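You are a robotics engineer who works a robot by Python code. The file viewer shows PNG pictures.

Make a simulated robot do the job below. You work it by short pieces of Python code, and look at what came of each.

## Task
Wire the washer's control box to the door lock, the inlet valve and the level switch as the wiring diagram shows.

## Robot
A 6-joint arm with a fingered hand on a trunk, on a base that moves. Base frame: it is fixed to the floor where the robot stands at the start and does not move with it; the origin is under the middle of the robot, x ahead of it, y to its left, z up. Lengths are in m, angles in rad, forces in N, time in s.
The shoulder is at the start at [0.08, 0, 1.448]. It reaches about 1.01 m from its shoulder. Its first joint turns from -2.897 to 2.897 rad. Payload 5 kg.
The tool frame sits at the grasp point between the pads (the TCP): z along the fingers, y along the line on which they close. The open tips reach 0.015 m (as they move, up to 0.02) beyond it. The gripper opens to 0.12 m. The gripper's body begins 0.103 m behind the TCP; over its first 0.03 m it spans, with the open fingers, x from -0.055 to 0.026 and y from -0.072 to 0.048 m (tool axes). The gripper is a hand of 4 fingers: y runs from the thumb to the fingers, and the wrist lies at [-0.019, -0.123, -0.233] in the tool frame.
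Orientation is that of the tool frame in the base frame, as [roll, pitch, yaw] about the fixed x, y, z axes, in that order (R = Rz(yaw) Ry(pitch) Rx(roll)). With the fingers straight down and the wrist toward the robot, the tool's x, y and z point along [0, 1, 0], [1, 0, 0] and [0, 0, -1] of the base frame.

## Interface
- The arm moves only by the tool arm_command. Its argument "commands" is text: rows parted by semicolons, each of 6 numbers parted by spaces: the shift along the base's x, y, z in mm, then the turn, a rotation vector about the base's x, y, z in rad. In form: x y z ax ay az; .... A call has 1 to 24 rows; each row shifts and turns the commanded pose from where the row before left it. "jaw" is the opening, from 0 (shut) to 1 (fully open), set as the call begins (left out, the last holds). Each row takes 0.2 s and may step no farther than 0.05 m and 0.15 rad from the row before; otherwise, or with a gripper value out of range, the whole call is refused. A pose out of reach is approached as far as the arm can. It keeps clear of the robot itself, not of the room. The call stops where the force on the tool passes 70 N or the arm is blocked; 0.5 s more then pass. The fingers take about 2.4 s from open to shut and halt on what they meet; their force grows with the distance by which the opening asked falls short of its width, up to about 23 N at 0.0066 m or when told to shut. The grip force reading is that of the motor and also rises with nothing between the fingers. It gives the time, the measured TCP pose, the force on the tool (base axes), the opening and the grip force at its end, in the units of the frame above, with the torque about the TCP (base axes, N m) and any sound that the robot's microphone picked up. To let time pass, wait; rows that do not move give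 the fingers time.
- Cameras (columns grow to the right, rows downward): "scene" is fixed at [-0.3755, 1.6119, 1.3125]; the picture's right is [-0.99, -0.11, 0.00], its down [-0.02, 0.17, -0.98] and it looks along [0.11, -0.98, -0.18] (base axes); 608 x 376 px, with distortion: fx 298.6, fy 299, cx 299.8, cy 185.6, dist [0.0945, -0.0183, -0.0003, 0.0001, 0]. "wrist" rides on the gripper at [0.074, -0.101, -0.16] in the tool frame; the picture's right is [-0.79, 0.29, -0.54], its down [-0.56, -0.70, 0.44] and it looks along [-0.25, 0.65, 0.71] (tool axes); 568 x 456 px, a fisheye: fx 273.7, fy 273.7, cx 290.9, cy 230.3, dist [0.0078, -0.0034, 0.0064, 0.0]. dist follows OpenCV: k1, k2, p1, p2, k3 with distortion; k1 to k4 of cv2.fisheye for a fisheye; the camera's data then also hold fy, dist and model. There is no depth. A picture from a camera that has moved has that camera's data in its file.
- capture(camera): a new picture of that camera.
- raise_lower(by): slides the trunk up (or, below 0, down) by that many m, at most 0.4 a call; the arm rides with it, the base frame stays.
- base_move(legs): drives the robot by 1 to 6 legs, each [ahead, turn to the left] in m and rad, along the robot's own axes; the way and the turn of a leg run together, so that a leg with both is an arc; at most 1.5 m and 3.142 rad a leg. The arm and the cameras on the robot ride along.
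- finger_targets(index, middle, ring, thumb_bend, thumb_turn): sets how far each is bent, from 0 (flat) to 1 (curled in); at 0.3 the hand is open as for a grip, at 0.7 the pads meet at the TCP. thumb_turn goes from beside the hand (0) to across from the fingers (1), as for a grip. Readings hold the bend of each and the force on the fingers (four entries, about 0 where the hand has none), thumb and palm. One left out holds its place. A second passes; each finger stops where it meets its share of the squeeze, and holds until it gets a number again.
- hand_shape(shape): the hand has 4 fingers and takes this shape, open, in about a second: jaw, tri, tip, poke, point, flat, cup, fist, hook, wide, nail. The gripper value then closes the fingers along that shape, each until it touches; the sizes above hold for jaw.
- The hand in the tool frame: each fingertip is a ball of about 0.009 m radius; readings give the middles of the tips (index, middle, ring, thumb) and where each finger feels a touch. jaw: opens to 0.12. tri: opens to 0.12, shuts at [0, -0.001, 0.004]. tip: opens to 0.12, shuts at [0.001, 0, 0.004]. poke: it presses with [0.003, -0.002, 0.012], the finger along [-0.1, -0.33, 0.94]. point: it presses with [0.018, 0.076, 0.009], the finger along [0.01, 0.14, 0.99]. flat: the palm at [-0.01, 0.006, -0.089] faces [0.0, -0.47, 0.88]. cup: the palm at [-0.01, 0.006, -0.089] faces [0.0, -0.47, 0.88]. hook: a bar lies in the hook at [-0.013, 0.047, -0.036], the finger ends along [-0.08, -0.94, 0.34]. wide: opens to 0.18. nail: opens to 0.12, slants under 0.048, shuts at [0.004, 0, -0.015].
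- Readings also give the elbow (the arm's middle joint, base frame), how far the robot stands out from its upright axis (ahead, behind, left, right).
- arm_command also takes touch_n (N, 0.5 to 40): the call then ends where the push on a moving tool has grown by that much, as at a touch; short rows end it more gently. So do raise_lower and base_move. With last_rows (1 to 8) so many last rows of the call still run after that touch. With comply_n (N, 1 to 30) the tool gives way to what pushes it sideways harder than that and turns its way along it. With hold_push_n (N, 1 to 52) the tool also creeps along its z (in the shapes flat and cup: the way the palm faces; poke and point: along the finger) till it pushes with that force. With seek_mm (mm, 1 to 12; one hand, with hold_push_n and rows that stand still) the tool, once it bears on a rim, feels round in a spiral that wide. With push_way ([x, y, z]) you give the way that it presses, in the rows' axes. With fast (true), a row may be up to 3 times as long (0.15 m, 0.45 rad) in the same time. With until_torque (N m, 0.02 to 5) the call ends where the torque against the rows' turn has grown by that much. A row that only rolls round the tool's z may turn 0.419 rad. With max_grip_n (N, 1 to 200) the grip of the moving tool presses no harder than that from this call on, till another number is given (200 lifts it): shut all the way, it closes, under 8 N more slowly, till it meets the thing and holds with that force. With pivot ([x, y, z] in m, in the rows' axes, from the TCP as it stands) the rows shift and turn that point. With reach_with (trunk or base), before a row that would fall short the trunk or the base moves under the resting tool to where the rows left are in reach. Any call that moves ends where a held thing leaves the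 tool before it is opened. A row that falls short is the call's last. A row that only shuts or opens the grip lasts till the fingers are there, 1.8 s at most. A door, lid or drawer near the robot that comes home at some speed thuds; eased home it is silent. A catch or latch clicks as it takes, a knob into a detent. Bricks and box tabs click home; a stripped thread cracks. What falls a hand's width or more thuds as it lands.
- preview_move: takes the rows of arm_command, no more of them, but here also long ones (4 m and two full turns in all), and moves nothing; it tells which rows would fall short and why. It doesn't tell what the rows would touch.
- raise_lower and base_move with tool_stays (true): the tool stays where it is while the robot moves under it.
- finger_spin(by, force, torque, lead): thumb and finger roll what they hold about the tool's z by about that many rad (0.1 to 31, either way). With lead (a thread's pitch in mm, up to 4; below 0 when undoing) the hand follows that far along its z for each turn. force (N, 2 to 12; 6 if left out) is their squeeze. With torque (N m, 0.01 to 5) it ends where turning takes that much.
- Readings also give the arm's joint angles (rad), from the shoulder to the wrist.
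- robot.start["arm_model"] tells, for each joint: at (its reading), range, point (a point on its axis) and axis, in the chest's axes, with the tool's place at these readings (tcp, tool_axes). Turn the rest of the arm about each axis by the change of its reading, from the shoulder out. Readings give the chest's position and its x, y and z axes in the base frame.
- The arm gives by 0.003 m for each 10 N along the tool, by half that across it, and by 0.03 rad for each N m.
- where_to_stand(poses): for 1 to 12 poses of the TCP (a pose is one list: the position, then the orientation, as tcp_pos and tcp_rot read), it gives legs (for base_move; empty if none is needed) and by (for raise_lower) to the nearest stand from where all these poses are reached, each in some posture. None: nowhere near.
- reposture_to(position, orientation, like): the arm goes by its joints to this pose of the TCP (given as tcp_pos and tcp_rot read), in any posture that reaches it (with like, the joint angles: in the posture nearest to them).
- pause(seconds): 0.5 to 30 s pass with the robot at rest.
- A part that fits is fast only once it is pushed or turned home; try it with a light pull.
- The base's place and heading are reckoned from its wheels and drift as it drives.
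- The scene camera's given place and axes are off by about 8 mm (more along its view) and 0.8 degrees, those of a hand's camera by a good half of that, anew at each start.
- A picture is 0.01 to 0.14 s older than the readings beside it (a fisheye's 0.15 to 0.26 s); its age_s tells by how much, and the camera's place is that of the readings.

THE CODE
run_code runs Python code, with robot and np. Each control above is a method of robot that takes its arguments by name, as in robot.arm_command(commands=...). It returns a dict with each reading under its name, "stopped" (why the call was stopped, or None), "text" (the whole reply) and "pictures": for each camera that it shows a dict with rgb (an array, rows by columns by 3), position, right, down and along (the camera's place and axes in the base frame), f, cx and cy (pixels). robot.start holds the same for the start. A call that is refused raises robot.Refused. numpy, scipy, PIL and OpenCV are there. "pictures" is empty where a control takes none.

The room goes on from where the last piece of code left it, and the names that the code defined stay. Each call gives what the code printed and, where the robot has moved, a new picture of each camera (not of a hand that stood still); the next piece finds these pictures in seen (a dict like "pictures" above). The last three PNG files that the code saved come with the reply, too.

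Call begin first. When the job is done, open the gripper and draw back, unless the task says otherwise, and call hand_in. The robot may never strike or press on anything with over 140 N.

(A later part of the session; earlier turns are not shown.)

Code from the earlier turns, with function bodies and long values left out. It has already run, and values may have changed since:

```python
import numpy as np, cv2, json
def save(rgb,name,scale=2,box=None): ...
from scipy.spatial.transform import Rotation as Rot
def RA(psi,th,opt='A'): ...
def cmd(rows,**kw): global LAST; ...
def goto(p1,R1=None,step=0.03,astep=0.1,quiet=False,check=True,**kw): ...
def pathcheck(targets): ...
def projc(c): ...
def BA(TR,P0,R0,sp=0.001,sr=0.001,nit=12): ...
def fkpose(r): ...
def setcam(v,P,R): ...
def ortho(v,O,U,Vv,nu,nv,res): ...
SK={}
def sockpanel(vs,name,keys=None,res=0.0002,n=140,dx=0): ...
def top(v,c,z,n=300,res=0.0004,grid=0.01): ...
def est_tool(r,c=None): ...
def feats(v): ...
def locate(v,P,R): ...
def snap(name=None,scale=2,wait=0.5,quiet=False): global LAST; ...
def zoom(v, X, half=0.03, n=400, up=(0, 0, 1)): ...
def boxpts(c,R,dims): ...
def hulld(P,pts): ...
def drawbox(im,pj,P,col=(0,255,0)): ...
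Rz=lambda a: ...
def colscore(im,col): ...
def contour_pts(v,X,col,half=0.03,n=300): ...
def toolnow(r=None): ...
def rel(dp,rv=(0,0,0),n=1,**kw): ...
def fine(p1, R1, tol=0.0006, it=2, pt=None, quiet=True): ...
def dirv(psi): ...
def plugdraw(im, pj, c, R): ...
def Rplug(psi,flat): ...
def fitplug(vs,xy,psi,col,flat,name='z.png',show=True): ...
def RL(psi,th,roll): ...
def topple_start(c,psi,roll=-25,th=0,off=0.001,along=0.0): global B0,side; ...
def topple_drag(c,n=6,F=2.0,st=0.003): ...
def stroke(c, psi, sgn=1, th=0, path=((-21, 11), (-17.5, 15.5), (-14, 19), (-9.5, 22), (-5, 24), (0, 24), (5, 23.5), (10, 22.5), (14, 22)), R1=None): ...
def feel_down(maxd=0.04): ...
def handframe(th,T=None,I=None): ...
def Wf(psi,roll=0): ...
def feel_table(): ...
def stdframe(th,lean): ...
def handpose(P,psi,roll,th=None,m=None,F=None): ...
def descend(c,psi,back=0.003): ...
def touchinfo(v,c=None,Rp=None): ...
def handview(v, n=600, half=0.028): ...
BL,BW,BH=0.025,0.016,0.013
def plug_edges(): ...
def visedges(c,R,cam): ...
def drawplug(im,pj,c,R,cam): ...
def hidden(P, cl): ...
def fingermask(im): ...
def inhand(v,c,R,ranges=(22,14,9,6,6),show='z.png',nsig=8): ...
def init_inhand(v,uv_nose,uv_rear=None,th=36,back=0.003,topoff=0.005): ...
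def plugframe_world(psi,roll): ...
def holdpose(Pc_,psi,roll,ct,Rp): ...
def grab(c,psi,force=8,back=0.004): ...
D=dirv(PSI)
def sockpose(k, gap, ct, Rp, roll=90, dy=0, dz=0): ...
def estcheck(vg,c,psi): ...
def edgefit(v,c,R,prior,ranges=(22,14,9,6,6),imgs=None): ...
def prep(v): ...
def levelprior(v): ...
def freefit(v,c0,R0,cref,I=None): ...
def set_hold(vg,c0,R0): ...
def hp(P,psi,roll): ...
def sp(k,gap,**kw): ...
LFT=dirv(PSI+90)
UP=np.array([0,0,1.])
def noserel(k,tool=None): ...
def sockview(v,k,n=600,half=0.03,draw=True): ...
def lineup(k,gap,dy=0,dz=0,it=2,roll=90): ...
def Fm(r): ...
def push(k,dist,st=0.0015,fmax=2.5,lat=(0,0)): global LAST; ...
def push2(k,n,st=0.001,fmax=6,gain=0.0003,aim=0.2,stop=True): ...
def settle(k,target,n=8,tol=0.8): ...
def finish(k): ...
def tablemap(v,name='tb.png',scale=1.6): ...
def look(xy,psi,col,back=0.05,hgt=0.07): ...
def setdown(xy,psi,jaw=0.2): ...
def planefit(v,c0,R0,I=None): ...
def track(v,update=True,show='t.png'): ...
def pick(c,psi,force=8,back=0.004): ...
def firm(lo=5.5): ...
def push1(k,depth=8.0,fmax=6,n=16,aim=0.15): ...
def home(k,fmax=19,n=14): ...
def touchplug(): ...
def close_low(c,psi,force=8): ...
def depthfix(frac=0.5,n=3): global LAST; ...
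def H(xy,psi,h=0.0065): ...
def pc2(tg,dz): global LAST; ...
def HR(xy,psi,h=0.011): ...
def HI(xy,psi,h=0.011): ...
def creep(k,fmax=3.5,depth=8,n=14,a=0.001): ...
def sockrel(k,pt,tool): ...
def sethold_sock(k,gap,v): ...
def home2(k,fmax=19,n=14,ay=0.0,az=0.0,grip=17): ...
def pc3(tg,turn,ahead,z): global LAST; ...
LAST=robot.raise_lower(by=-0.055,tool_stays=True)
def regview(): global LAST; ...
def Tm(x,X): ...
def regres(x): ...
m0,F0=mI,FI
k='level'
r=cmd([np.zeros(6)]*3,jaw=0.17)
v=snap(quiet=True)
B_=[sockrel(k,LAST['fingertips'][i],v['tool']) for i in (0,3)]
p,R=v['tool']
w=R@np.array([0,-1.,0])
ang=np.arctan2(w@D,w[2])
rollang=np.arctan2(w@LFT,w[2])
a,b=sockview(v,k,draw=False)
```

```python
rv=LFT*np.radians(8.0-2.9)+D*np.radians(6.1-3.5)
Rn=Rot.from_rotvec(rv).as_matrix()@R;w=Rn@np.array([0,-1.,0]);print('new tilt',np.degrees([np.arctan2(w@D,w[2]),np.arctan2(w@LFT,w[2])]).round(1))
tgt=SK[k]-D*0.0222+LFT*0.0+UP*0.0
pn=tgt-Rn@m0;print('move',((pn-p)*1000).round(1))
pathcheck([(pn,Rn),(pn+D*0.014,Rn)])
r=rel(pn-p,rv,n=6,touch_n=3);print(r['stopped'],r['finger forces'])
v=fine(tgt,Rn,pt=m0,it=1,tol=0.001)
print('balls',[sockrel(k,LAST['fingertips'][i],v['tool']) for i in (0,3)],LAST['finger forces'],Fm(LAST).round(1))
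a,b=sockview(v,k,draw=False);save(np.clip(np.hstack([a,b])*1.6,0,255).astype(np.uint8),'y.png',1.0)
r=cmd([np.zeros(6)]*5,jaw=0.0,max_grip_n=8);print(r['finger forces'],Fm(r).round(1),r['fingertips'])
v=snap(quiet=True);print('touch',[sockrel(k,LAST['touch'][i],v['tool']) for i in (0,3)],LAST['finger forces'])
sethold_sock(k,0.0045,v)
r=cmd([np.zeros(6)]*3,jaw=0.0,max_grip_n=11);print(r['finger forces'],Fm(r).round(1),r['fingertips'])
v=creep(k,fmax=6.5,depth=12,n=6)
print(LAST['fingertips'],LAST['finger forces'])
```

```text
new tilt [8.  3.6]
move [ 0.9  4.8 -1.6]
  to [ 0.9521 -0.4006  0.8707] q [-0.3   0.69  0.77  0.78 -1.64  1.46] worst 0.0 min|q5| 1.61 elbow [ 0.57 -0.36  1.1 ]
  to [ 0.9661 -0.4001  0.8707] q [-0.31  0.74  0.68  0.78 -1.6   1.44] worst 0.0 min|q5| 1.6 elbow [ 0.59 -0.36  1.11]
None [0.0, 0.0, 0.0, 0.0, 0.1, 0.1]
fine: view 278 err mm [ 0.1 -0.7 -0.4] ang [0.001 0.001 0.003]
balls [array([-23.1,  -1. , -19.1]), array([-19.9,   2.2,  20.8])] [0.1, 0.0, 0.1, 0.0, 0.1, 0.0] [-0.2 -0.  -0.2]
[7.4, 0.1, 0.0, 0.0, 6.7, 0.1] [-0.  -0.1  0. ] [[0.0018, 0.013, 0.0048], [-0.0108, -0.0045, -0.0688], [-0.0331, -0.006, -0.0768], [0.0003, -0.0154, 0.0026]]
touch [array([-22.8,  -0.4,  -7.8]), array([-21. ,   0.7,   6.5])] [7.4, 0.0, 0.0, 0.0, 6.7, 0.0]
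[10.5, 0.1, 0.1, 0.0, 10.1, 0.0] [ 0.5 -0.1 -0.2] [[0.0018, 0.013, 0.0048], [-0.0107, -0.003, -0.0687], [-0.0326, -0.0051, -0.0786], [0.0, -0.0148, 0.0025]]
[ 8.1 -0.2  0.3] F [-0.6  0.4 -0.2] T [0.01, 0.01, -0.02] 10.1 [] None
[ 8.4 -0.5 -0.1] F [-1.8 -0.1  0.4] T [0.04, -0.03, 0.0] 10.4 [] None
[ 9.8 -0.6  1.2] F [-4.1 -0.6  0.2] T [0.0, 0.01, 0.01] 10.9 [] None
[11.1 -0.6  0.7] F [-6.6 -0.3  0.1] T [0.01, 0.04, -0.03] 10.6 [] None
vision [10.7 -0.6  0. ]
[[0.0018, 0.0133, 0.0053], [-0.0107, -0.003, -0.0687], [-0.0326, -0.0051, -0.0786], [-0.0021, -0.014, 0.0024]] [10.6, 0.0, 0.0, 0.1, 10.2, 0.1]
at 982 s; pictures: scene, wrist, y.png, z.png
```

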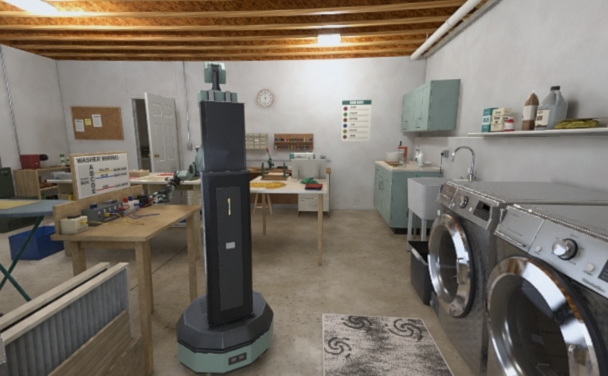

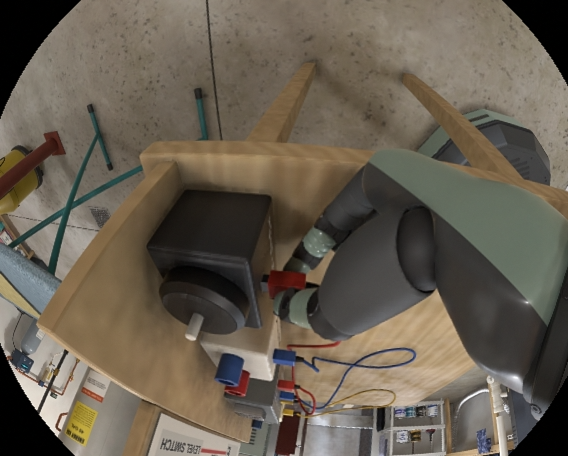

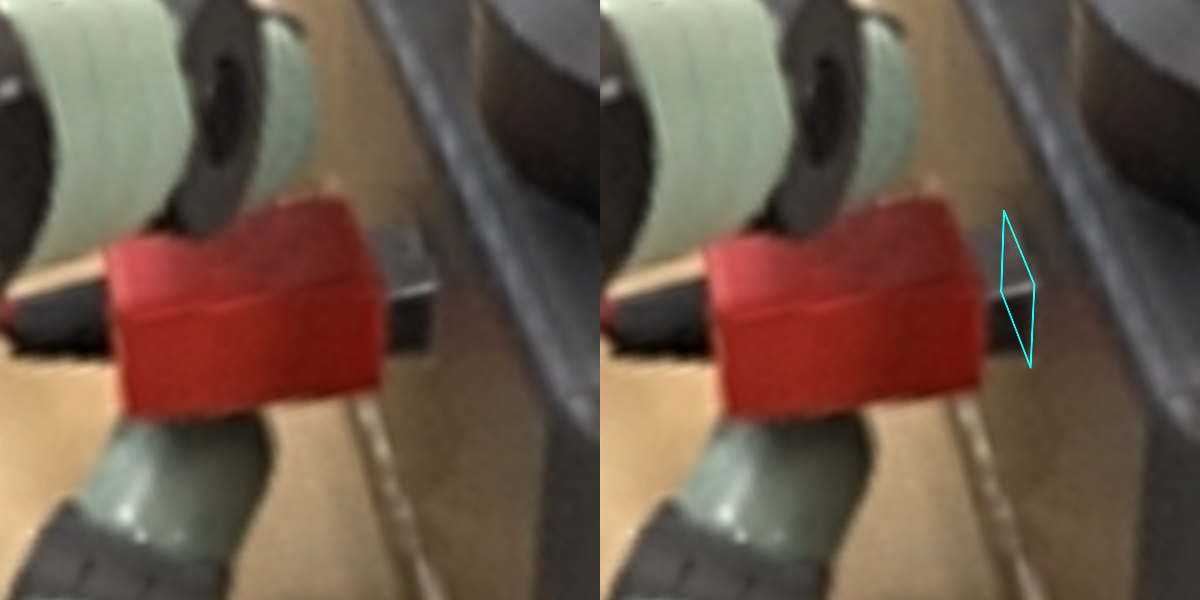

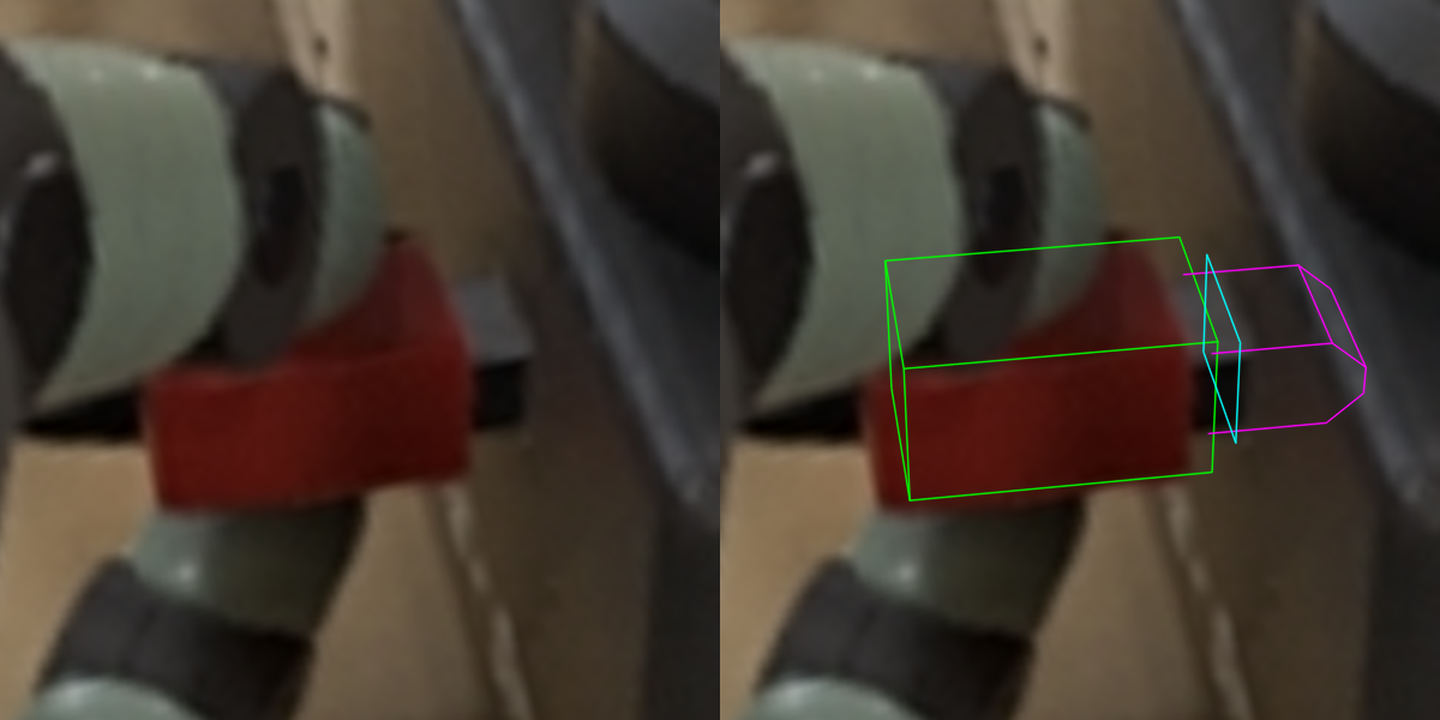

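```python
ok=home2(k,fmax=19,ay=0.04,az=0.1,grip=16);print(ok)
```

```text
[-7.1 -0.  -0.3] [15.1, 0.1, 0.0, 0.1, 15.0, 0.0]
[10.8 -0.5  0.8] F [-9.4  0.9  0.2] balls [-19.5  -2.  -13. ] [-19.3   0.2  14.1] 15.2 [] None
[11.6 -0.2  0.4] F [-11.3  -0.1   0.4] balls [-18.9  -1.1 -13.5] [-19.4   0.9  12.8] 16.2 [] None
[12.1 -0.5  0.6] F [-11.5   0.6   0.4] balls [-18.4  -1.5 -13.3] [-18.9   0.6  13. ] 16.0 [] None
[14.6 -1.2  1.6] F [-11.    0.9  -0. ] balls [-15.9  -2.2 -12.3] [-16.4  -0.1  14. ] 16.0 [] None
[16.1  0.3  1.1] F [-10.7   0.5  -0.8] balls [-14.4  -0.6 -12.8] [-14.9   1.5  13.5] 16.5 ['heard: snap'] None
True
at 987 s; pictures: scene, wrist, a.png
```

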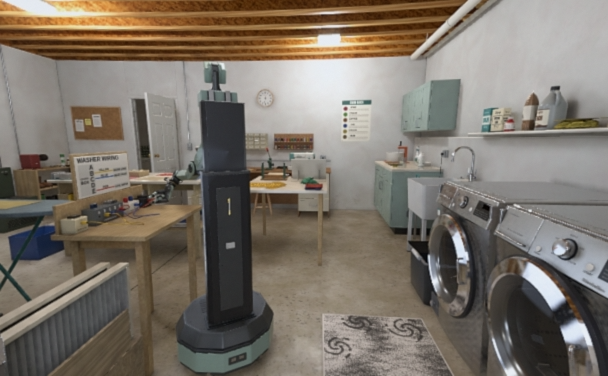

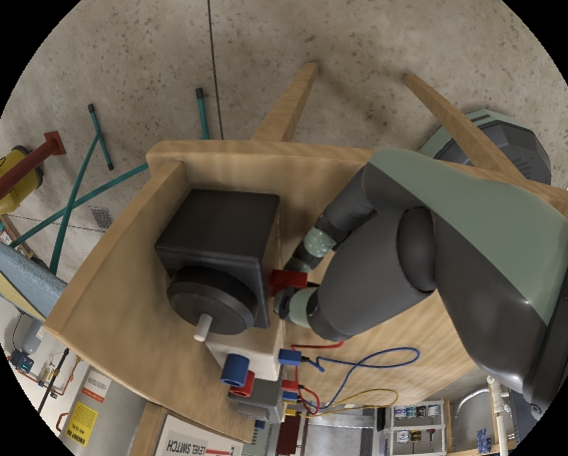

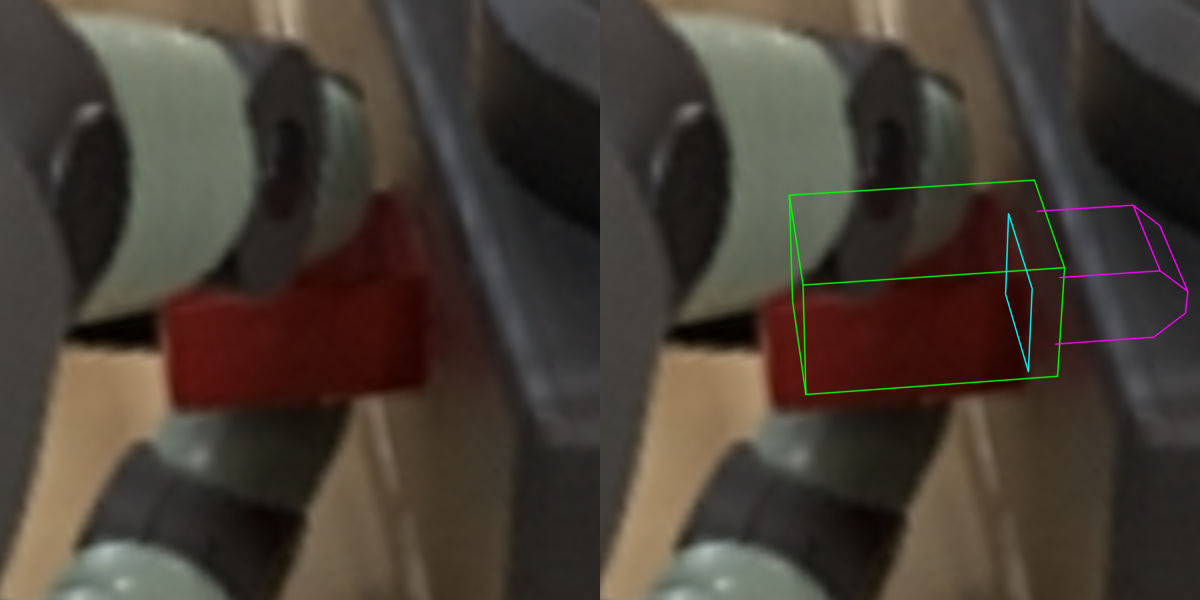

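```python
v=finish(k)
```

```text
[15.4  0.6  2. ] F [-8.7  0.9 -0.7] [] None
   [14.   0.5  1.5] F [-3.7  1.3 -1.3] [] None
   [14.   0.6  2.2] F [-1.6  1.  -0.1] [] None
   [13.2  1.2  1.3] F [-0.7 -0.6 -0.3] [] None
   [14.1  0.1  1.1] F [ 1.5 -0.6  0.1] [] None
   [14.2 -0.1  1.5] F [ 4.2 -0.4  0.5] [] None
   [14.  -0.   1.6] F [ 3.3 -0.6  0.2] [] None
   [14.7 -0.5  2. ] F [ 0.8  0.3 -0.3] [] None
   [14.8  0.7  1.6] F [ 0.1  0.1 -0. ] [] None
   [14.9  0.6  1.3] F [-1.7 -0.1  0.3] [] None
open 0.0211 [0.0, 0.0, 0.1, 0.0, 0.0, 0.0] [-0.6 -0.3 -0.1]
None [0.0, 0.1, 0.0, 0.0, 0.0, 0.0] [ 0.3 -0.1  0.4]
view 284 tool [ 0.9458 -0.4285  0.874 ] (16, 1.0, array([-0.1,  0. , -0.1,  0.5, -0.5,  0.4]))
at 1002 s; pictures: scene, wrist, z.png, w.png
```

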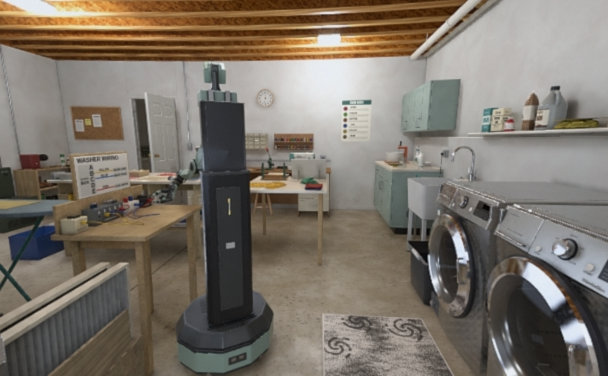

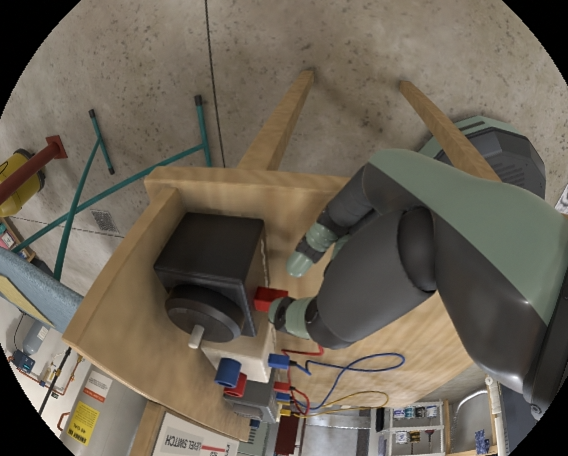

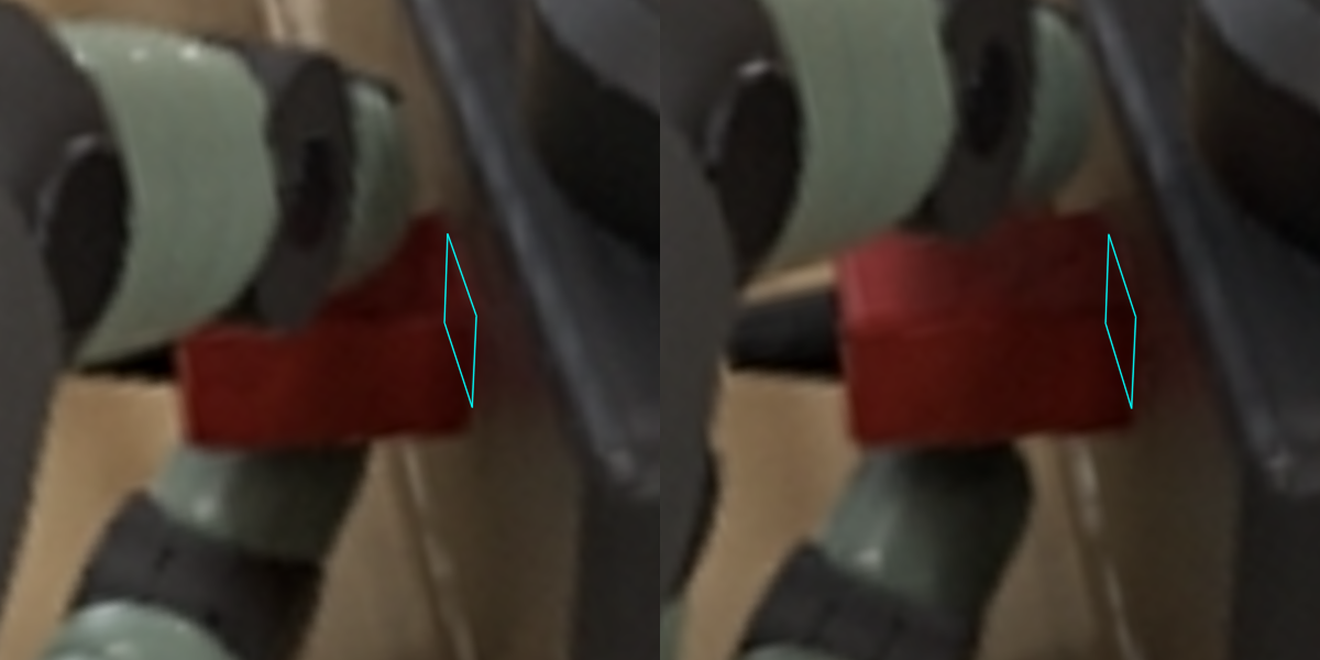

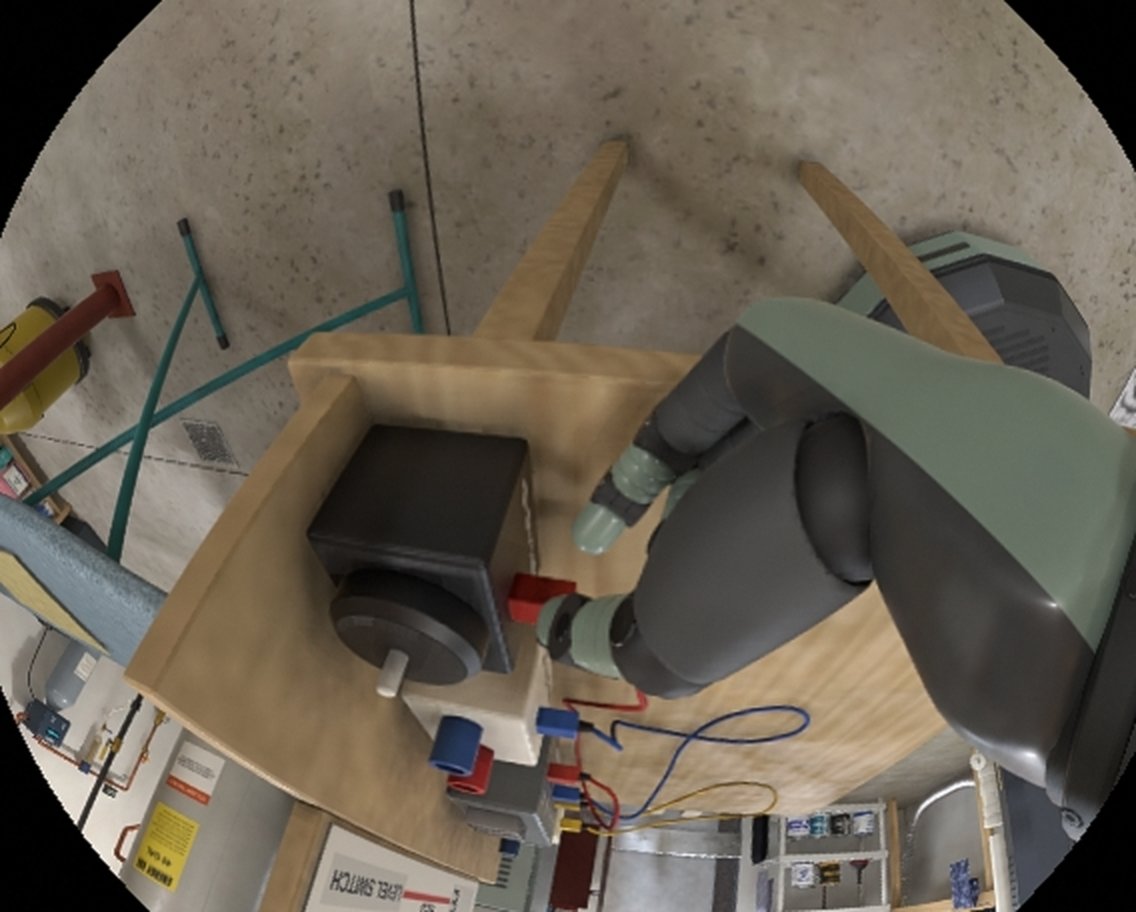

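```python
r=rel(-D*0.02+UP*0.06-LFT*0.008,n=8,touch_n=4);print(r['stopped'],r['finger forces'])
tg=[((0.89,-0.45,0.97),RL(40,30,35)),((0.88,-0.42,0.98),RA(72,5))]
tg2=[((0.87,-0.20,0.99),RA(75,5))]
tg3=[((0.86,0.02,0.99),RA(75,10))]
pathcheck(tg+tg2+tg3)
for p_,R_ in tg: goto(p_,R_,quiet=True)
va=snap('fa')
print(SK.keys())
```

```text
None [0.0, 0.1, 0.0, 0.0, 0.0, 0.1]
  to [ 0.89 -0.45  0.97] q [-0.3   0.59  1.47  0.4  -1.86  0.64] worst 0.0 min|q5| 1.83 elbow [ 0.55 -0.34  1.07]
  to [ 0.88 -0.42  0.98] q [-0.45  0.37  1.9   0.22 -1.65 -0.13] worst 0.0 min|q5| 1.65 elbow [ 0.51 -0.27  1.02]
  to [ 0.87 -0.2   0.99] q [-0.91  0.22  2.16 -0.03 -1.74  0.18] worst 0.0 min|q5| 1.65 elbow [ 0.48 -0.18  1.  ]
  to [0.86 0.02 0.99] q [-1.42  0.25  2.1  -0.28 -1.73  0.6 ] worst 0.0 min|q5| 1.73 elbow [ 0.48 -0.11  1.  ]
view 285 tool [ 0.88   -0.4208  0.9792] (86, 0.29, array([-0.3, -0.1, -0.1, -0.4, -0.2, -0.1]))
dict_keys(['lock', 'B', 'C', 'E', 'inlet', 'level'])
at 1011 s; pictures: scene, wrist, fa.png
```

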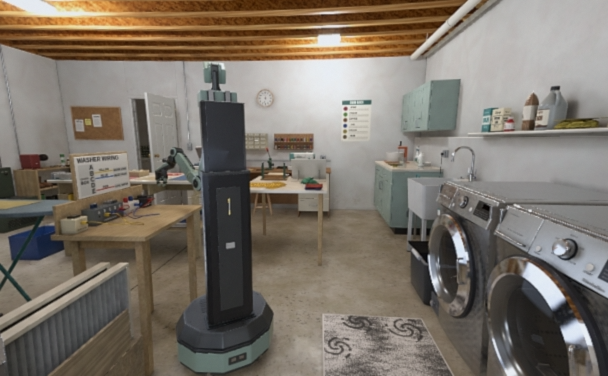

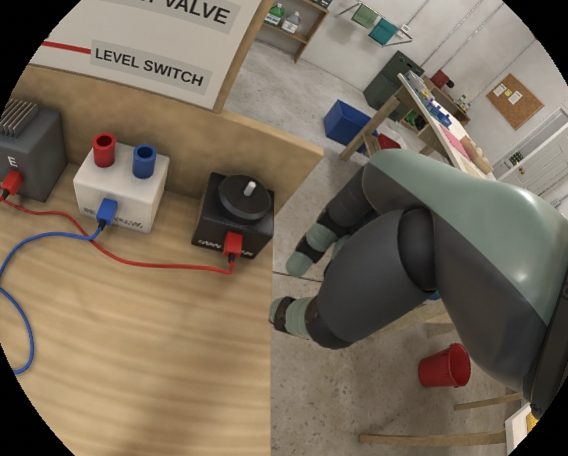

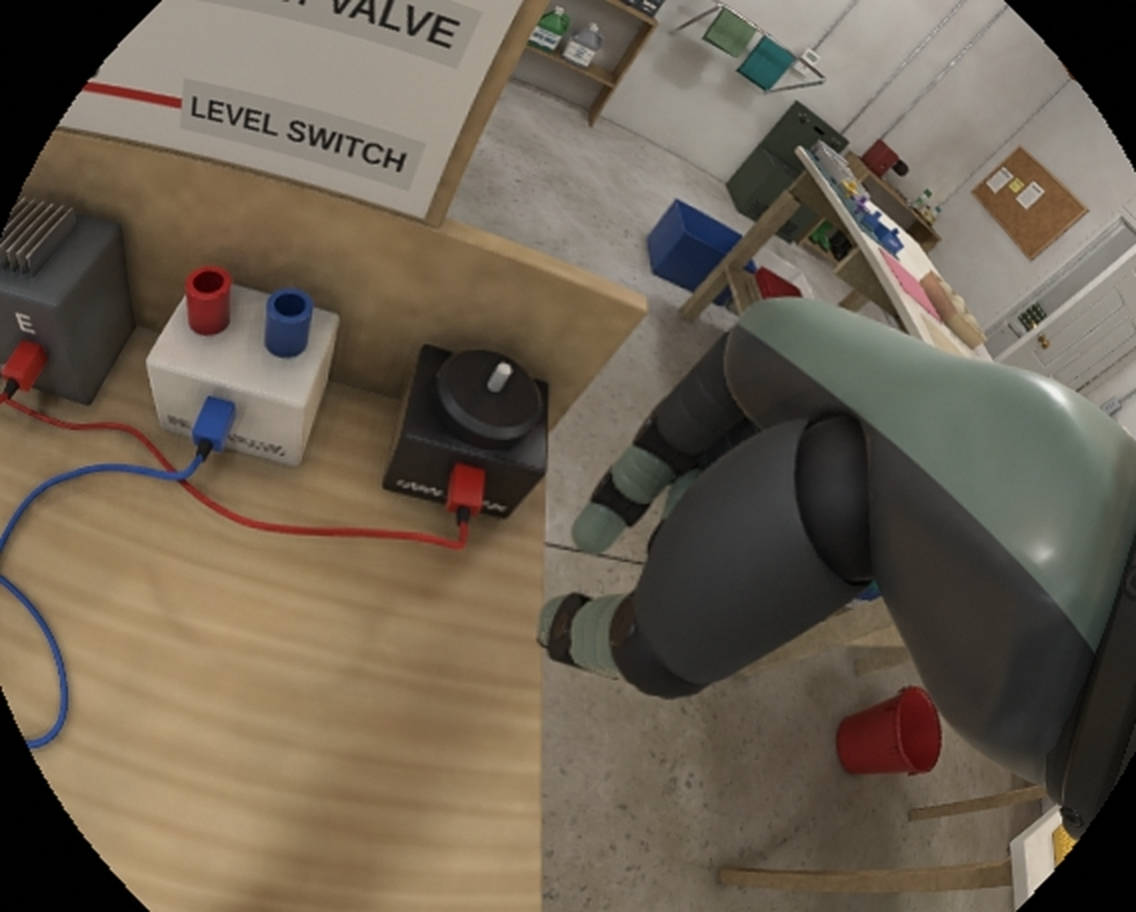

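```python
goto(*tg2[0],quiet=True);vb=snap('fb')
goto(*tg3[0],quiet=True);vc=snap('fc')
tiles=[]
for kk,vv in [('lock',vc),('B',vb),('C',vb),('E',vb),('inlet',va),('level',va)]:
    cw=SK[kk]-D*BL/2;im,pj=zoom(vv,cw,0.024,250);im=np.clip(im*1.25,0,255).astype(np.uint8);im2=im.copy()
    top=[cw+D*a*BL/2+LFT*b*0.008+UP*0.0065 for a,b in((1,1),(1,-1),(-1,-1),(-1,1))]
    cv2.polylines(im2,[(pj(top)*16).astype(np.int32)],True,(0,255,0),1,cv2.LINE_AA,4)
    cv2.putText(im,kk,(5,18),0,.6,(255,255,255),1);tiles.append(np.vstack([im,im2]))
save(np.hstack(tiles),'six.png',1)
```

```text
view 286 tool [ 0.8697 -0.1992  0.9907] (195, 0.3, array([-0.1,  0.4,  0. , -0.2,  0.1, -0.1]))
view 287 tool [0.8593 0.0191 0.9926] (216, 0.27, array([ 0.2,  0.7,  0.6, -0.5, -1.3,  0.2]))
at 1016 s; pictures: scene, wrist, fb.png, fc.png, six.png
```

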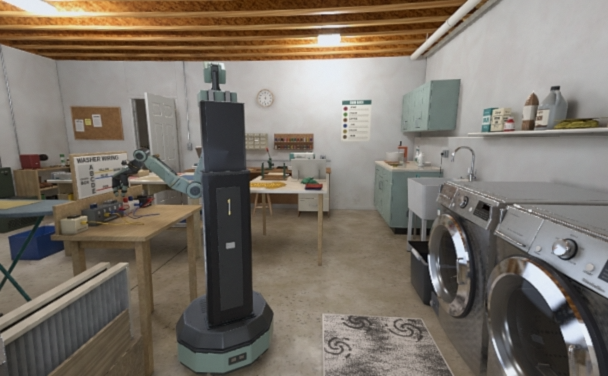

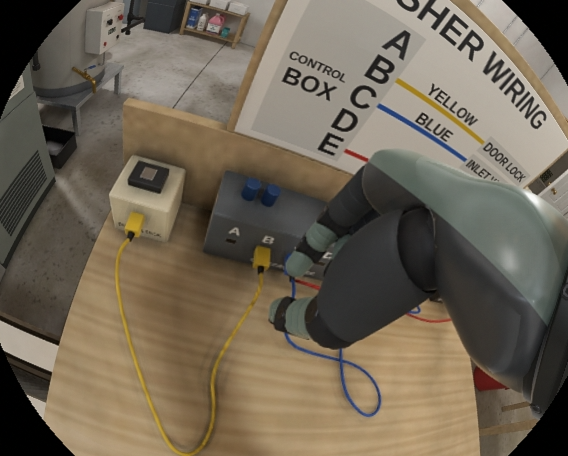

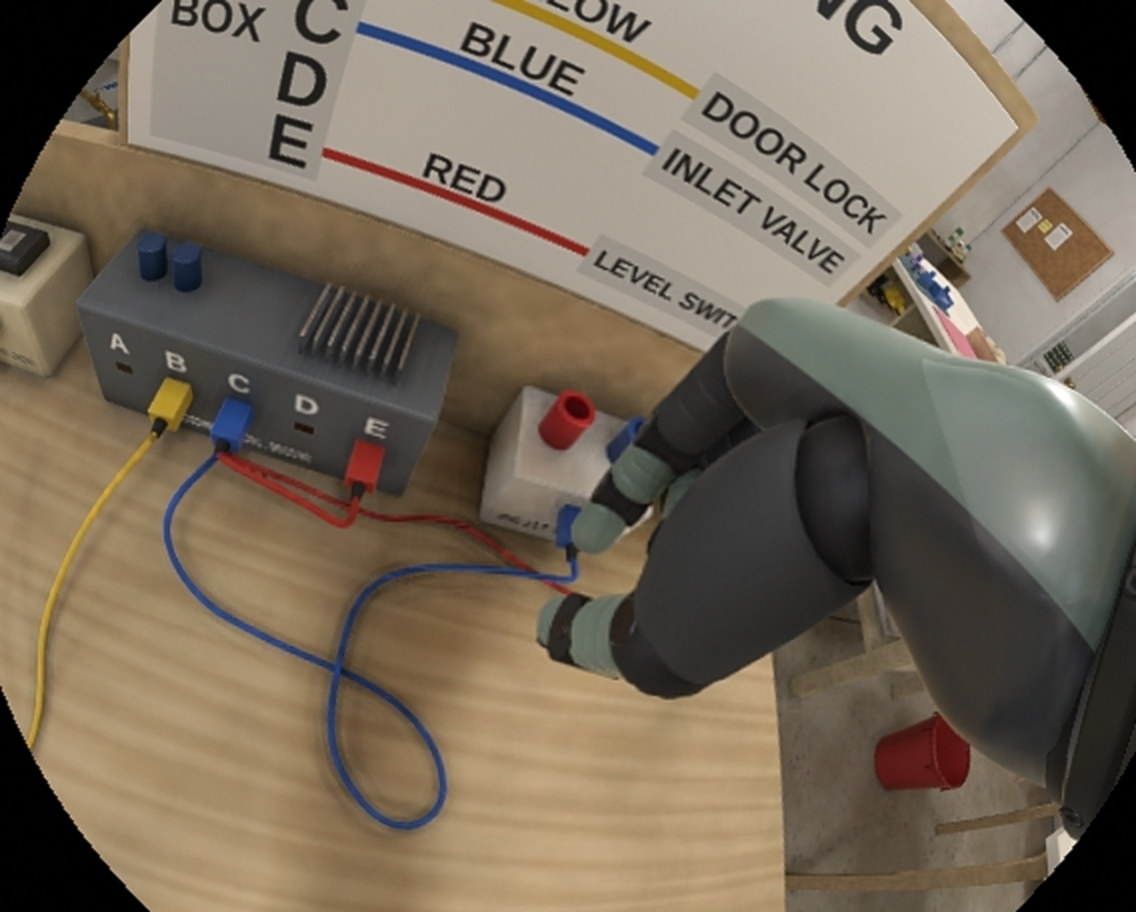

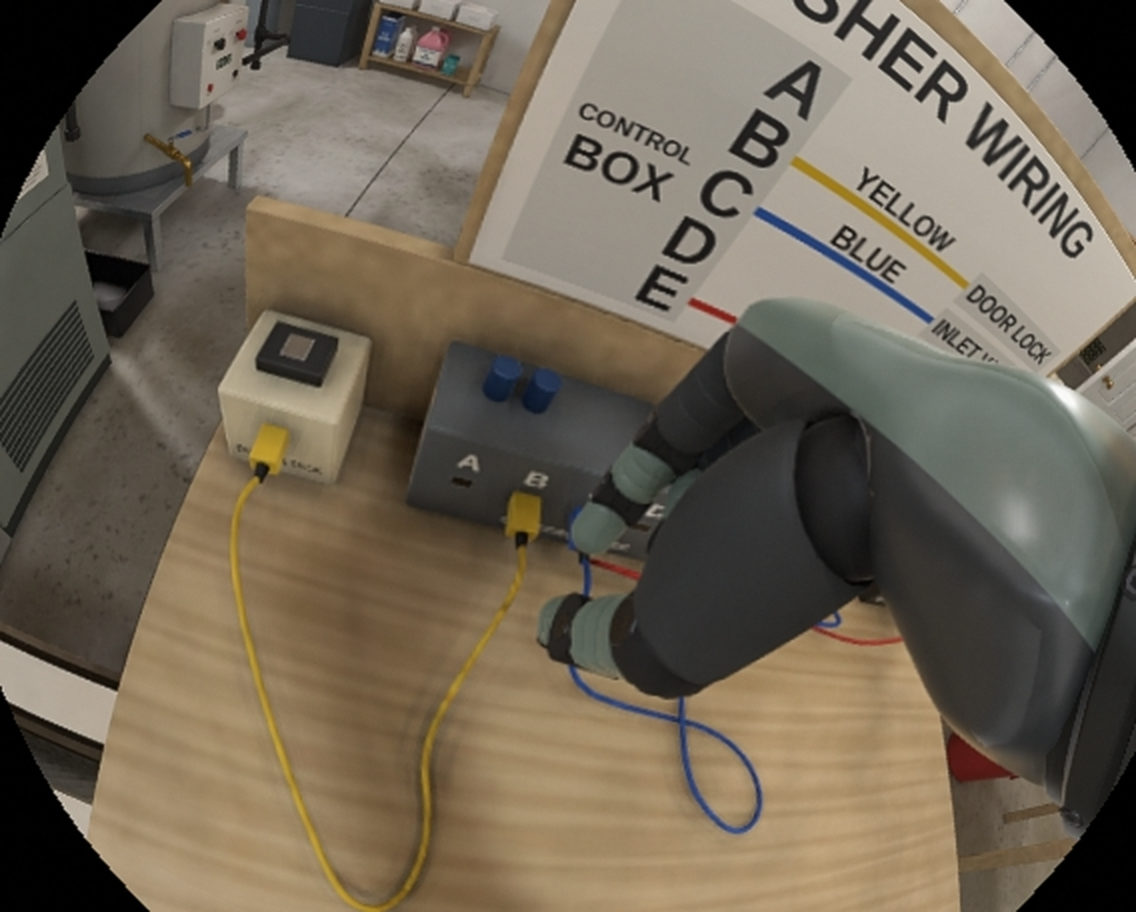

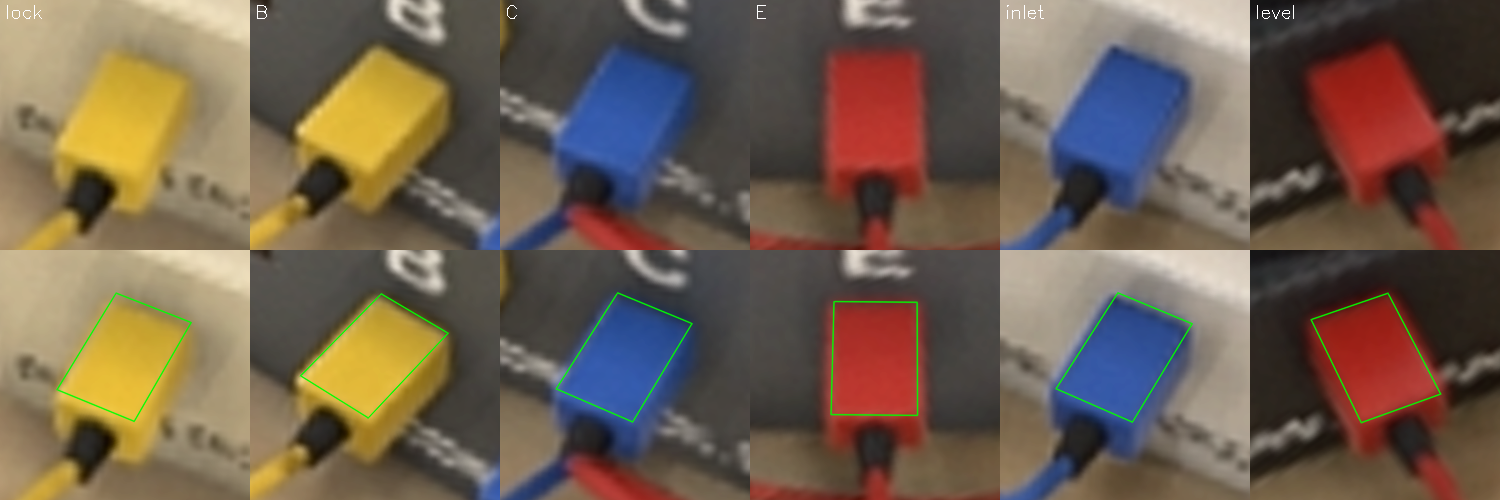

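```python
goto((0.82,-0.25,1.02),RA(72,0),quiet=True)
LAST=robot.raise_lower(by=0.12);print(LAST['stopped'],LAST['tcp_pos'])
tg=[((0.74,-0.34,1.15),RA(72,0))]
pathcheck(tg)
goto(*tg[0],quiet=True)
r=cmd([np.zeros(6)]*3,jaw=1.0)
v=snap('end');print(LAST['text'])
```

```text
None [0.8212, -0.2505, 1.1368]
  to [ 0.74 -0.34  1.15] q [-0.49  0.14  2.47  0.13 -1.97 -0.11] worst 0.0 min|q5| 1.89 elbow [ 0.44 -0.22  1.11]
view 288 tool [ 0.7401 -0.3401  1.1525] (274, 0.26, array([-0.3, -0. , -0. , -0.5, -0.2,  0. ]))
time: 1028.4
tcp_pos: [0.7392, -0.3395, 1.1518]
tcp_rot: [3.138, 0.002, 1.256]
force: [-0.1, 0.0, -0.6]
mean force: [0.37, 0.04, 0.02]
ft_torque: [-0.01, 0.04, 0.01]
finger_gap: 0.1122
grasp_force: 0.2
shape: tip
bend: [0.31, 0.93, 0.95, 0.33, 0.97]
finger forces: [0.1, 0.0, 0.0, 0.0, 0.1, 0.0]
fingertips: [[0.0005, 0.0655, 0.0035], [-0.0121, -0.0037, -0.0558], [-0.033, -0.0085, -0.0667], [-0.0003, -0.0706, 0.0017]]
joint angles: [-0.492, 0.147, 0.0, 2.466, 0.127, -1.97, -0.108]
elbow: [0.4374, -0.2181, 1.1081]
trunk travel left (down, up): [-0.787, 0.053]
robot x, y, heading: [0.3121, -0.105, -1.005]
stands out: [0.497, 0.296, 0.338, 0.338]
chest position: [0.3108, -0.1041, 1.5072]
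chest axes: [[0.5358, -0.8443, 0.0], [0.8443, 0.5358, -0.0001], [0.0001, 0.0, 1.0]]
at 1029 s; pictures: scene, wrist, end.png
```

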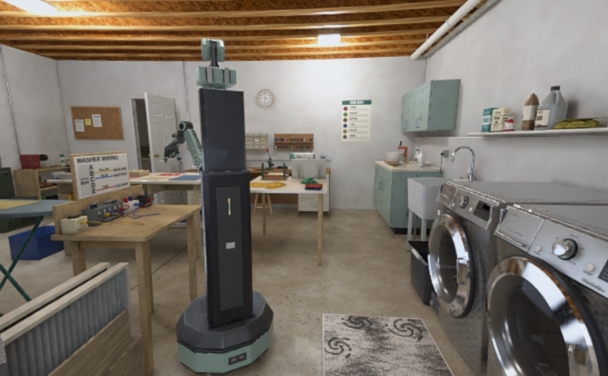

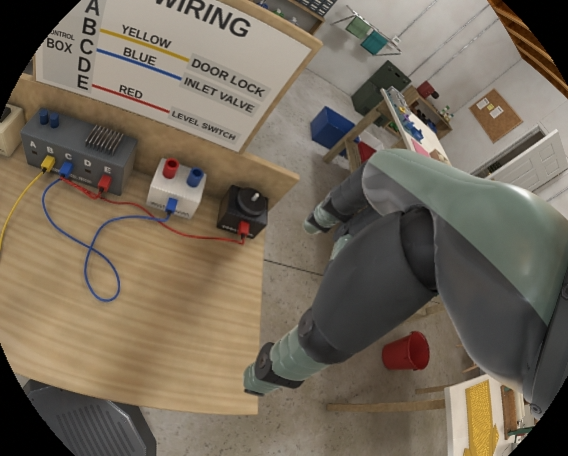

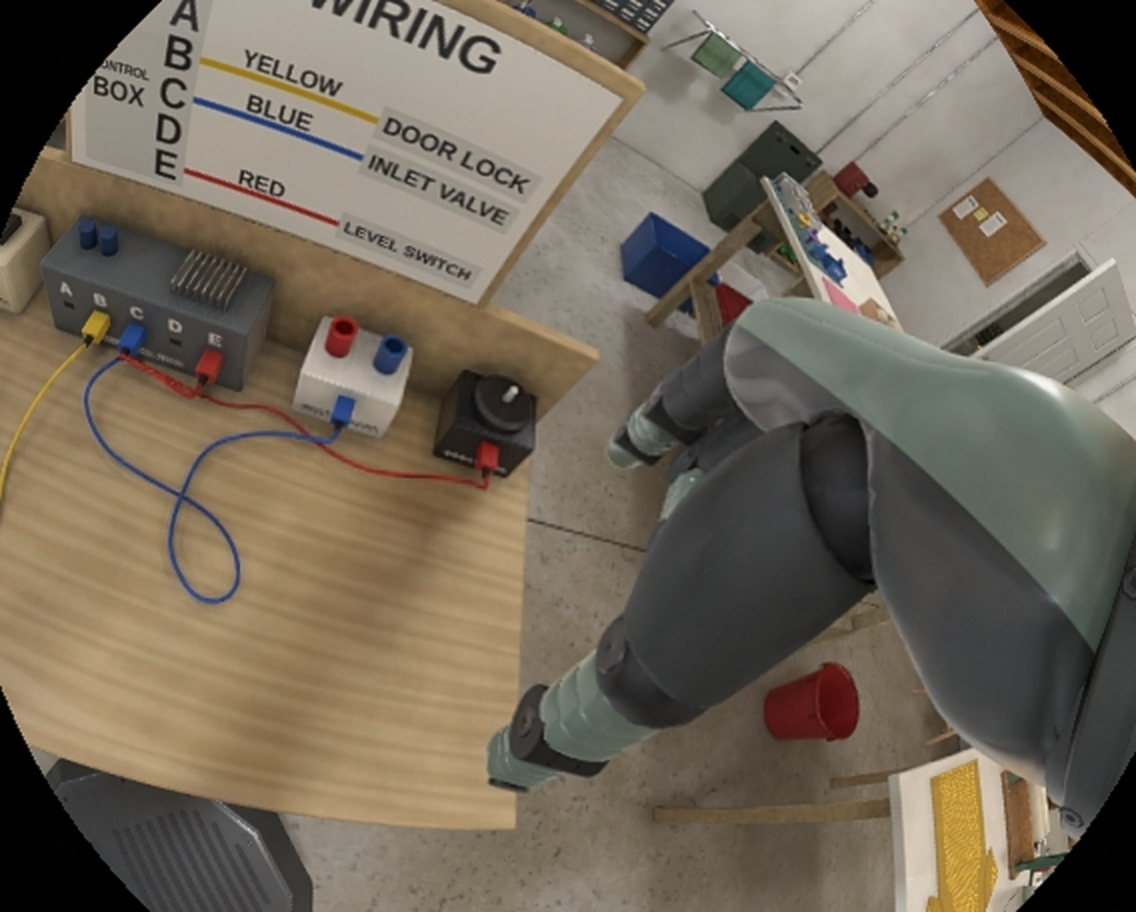

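Request:
hand_in()

```text
Handed in.
```

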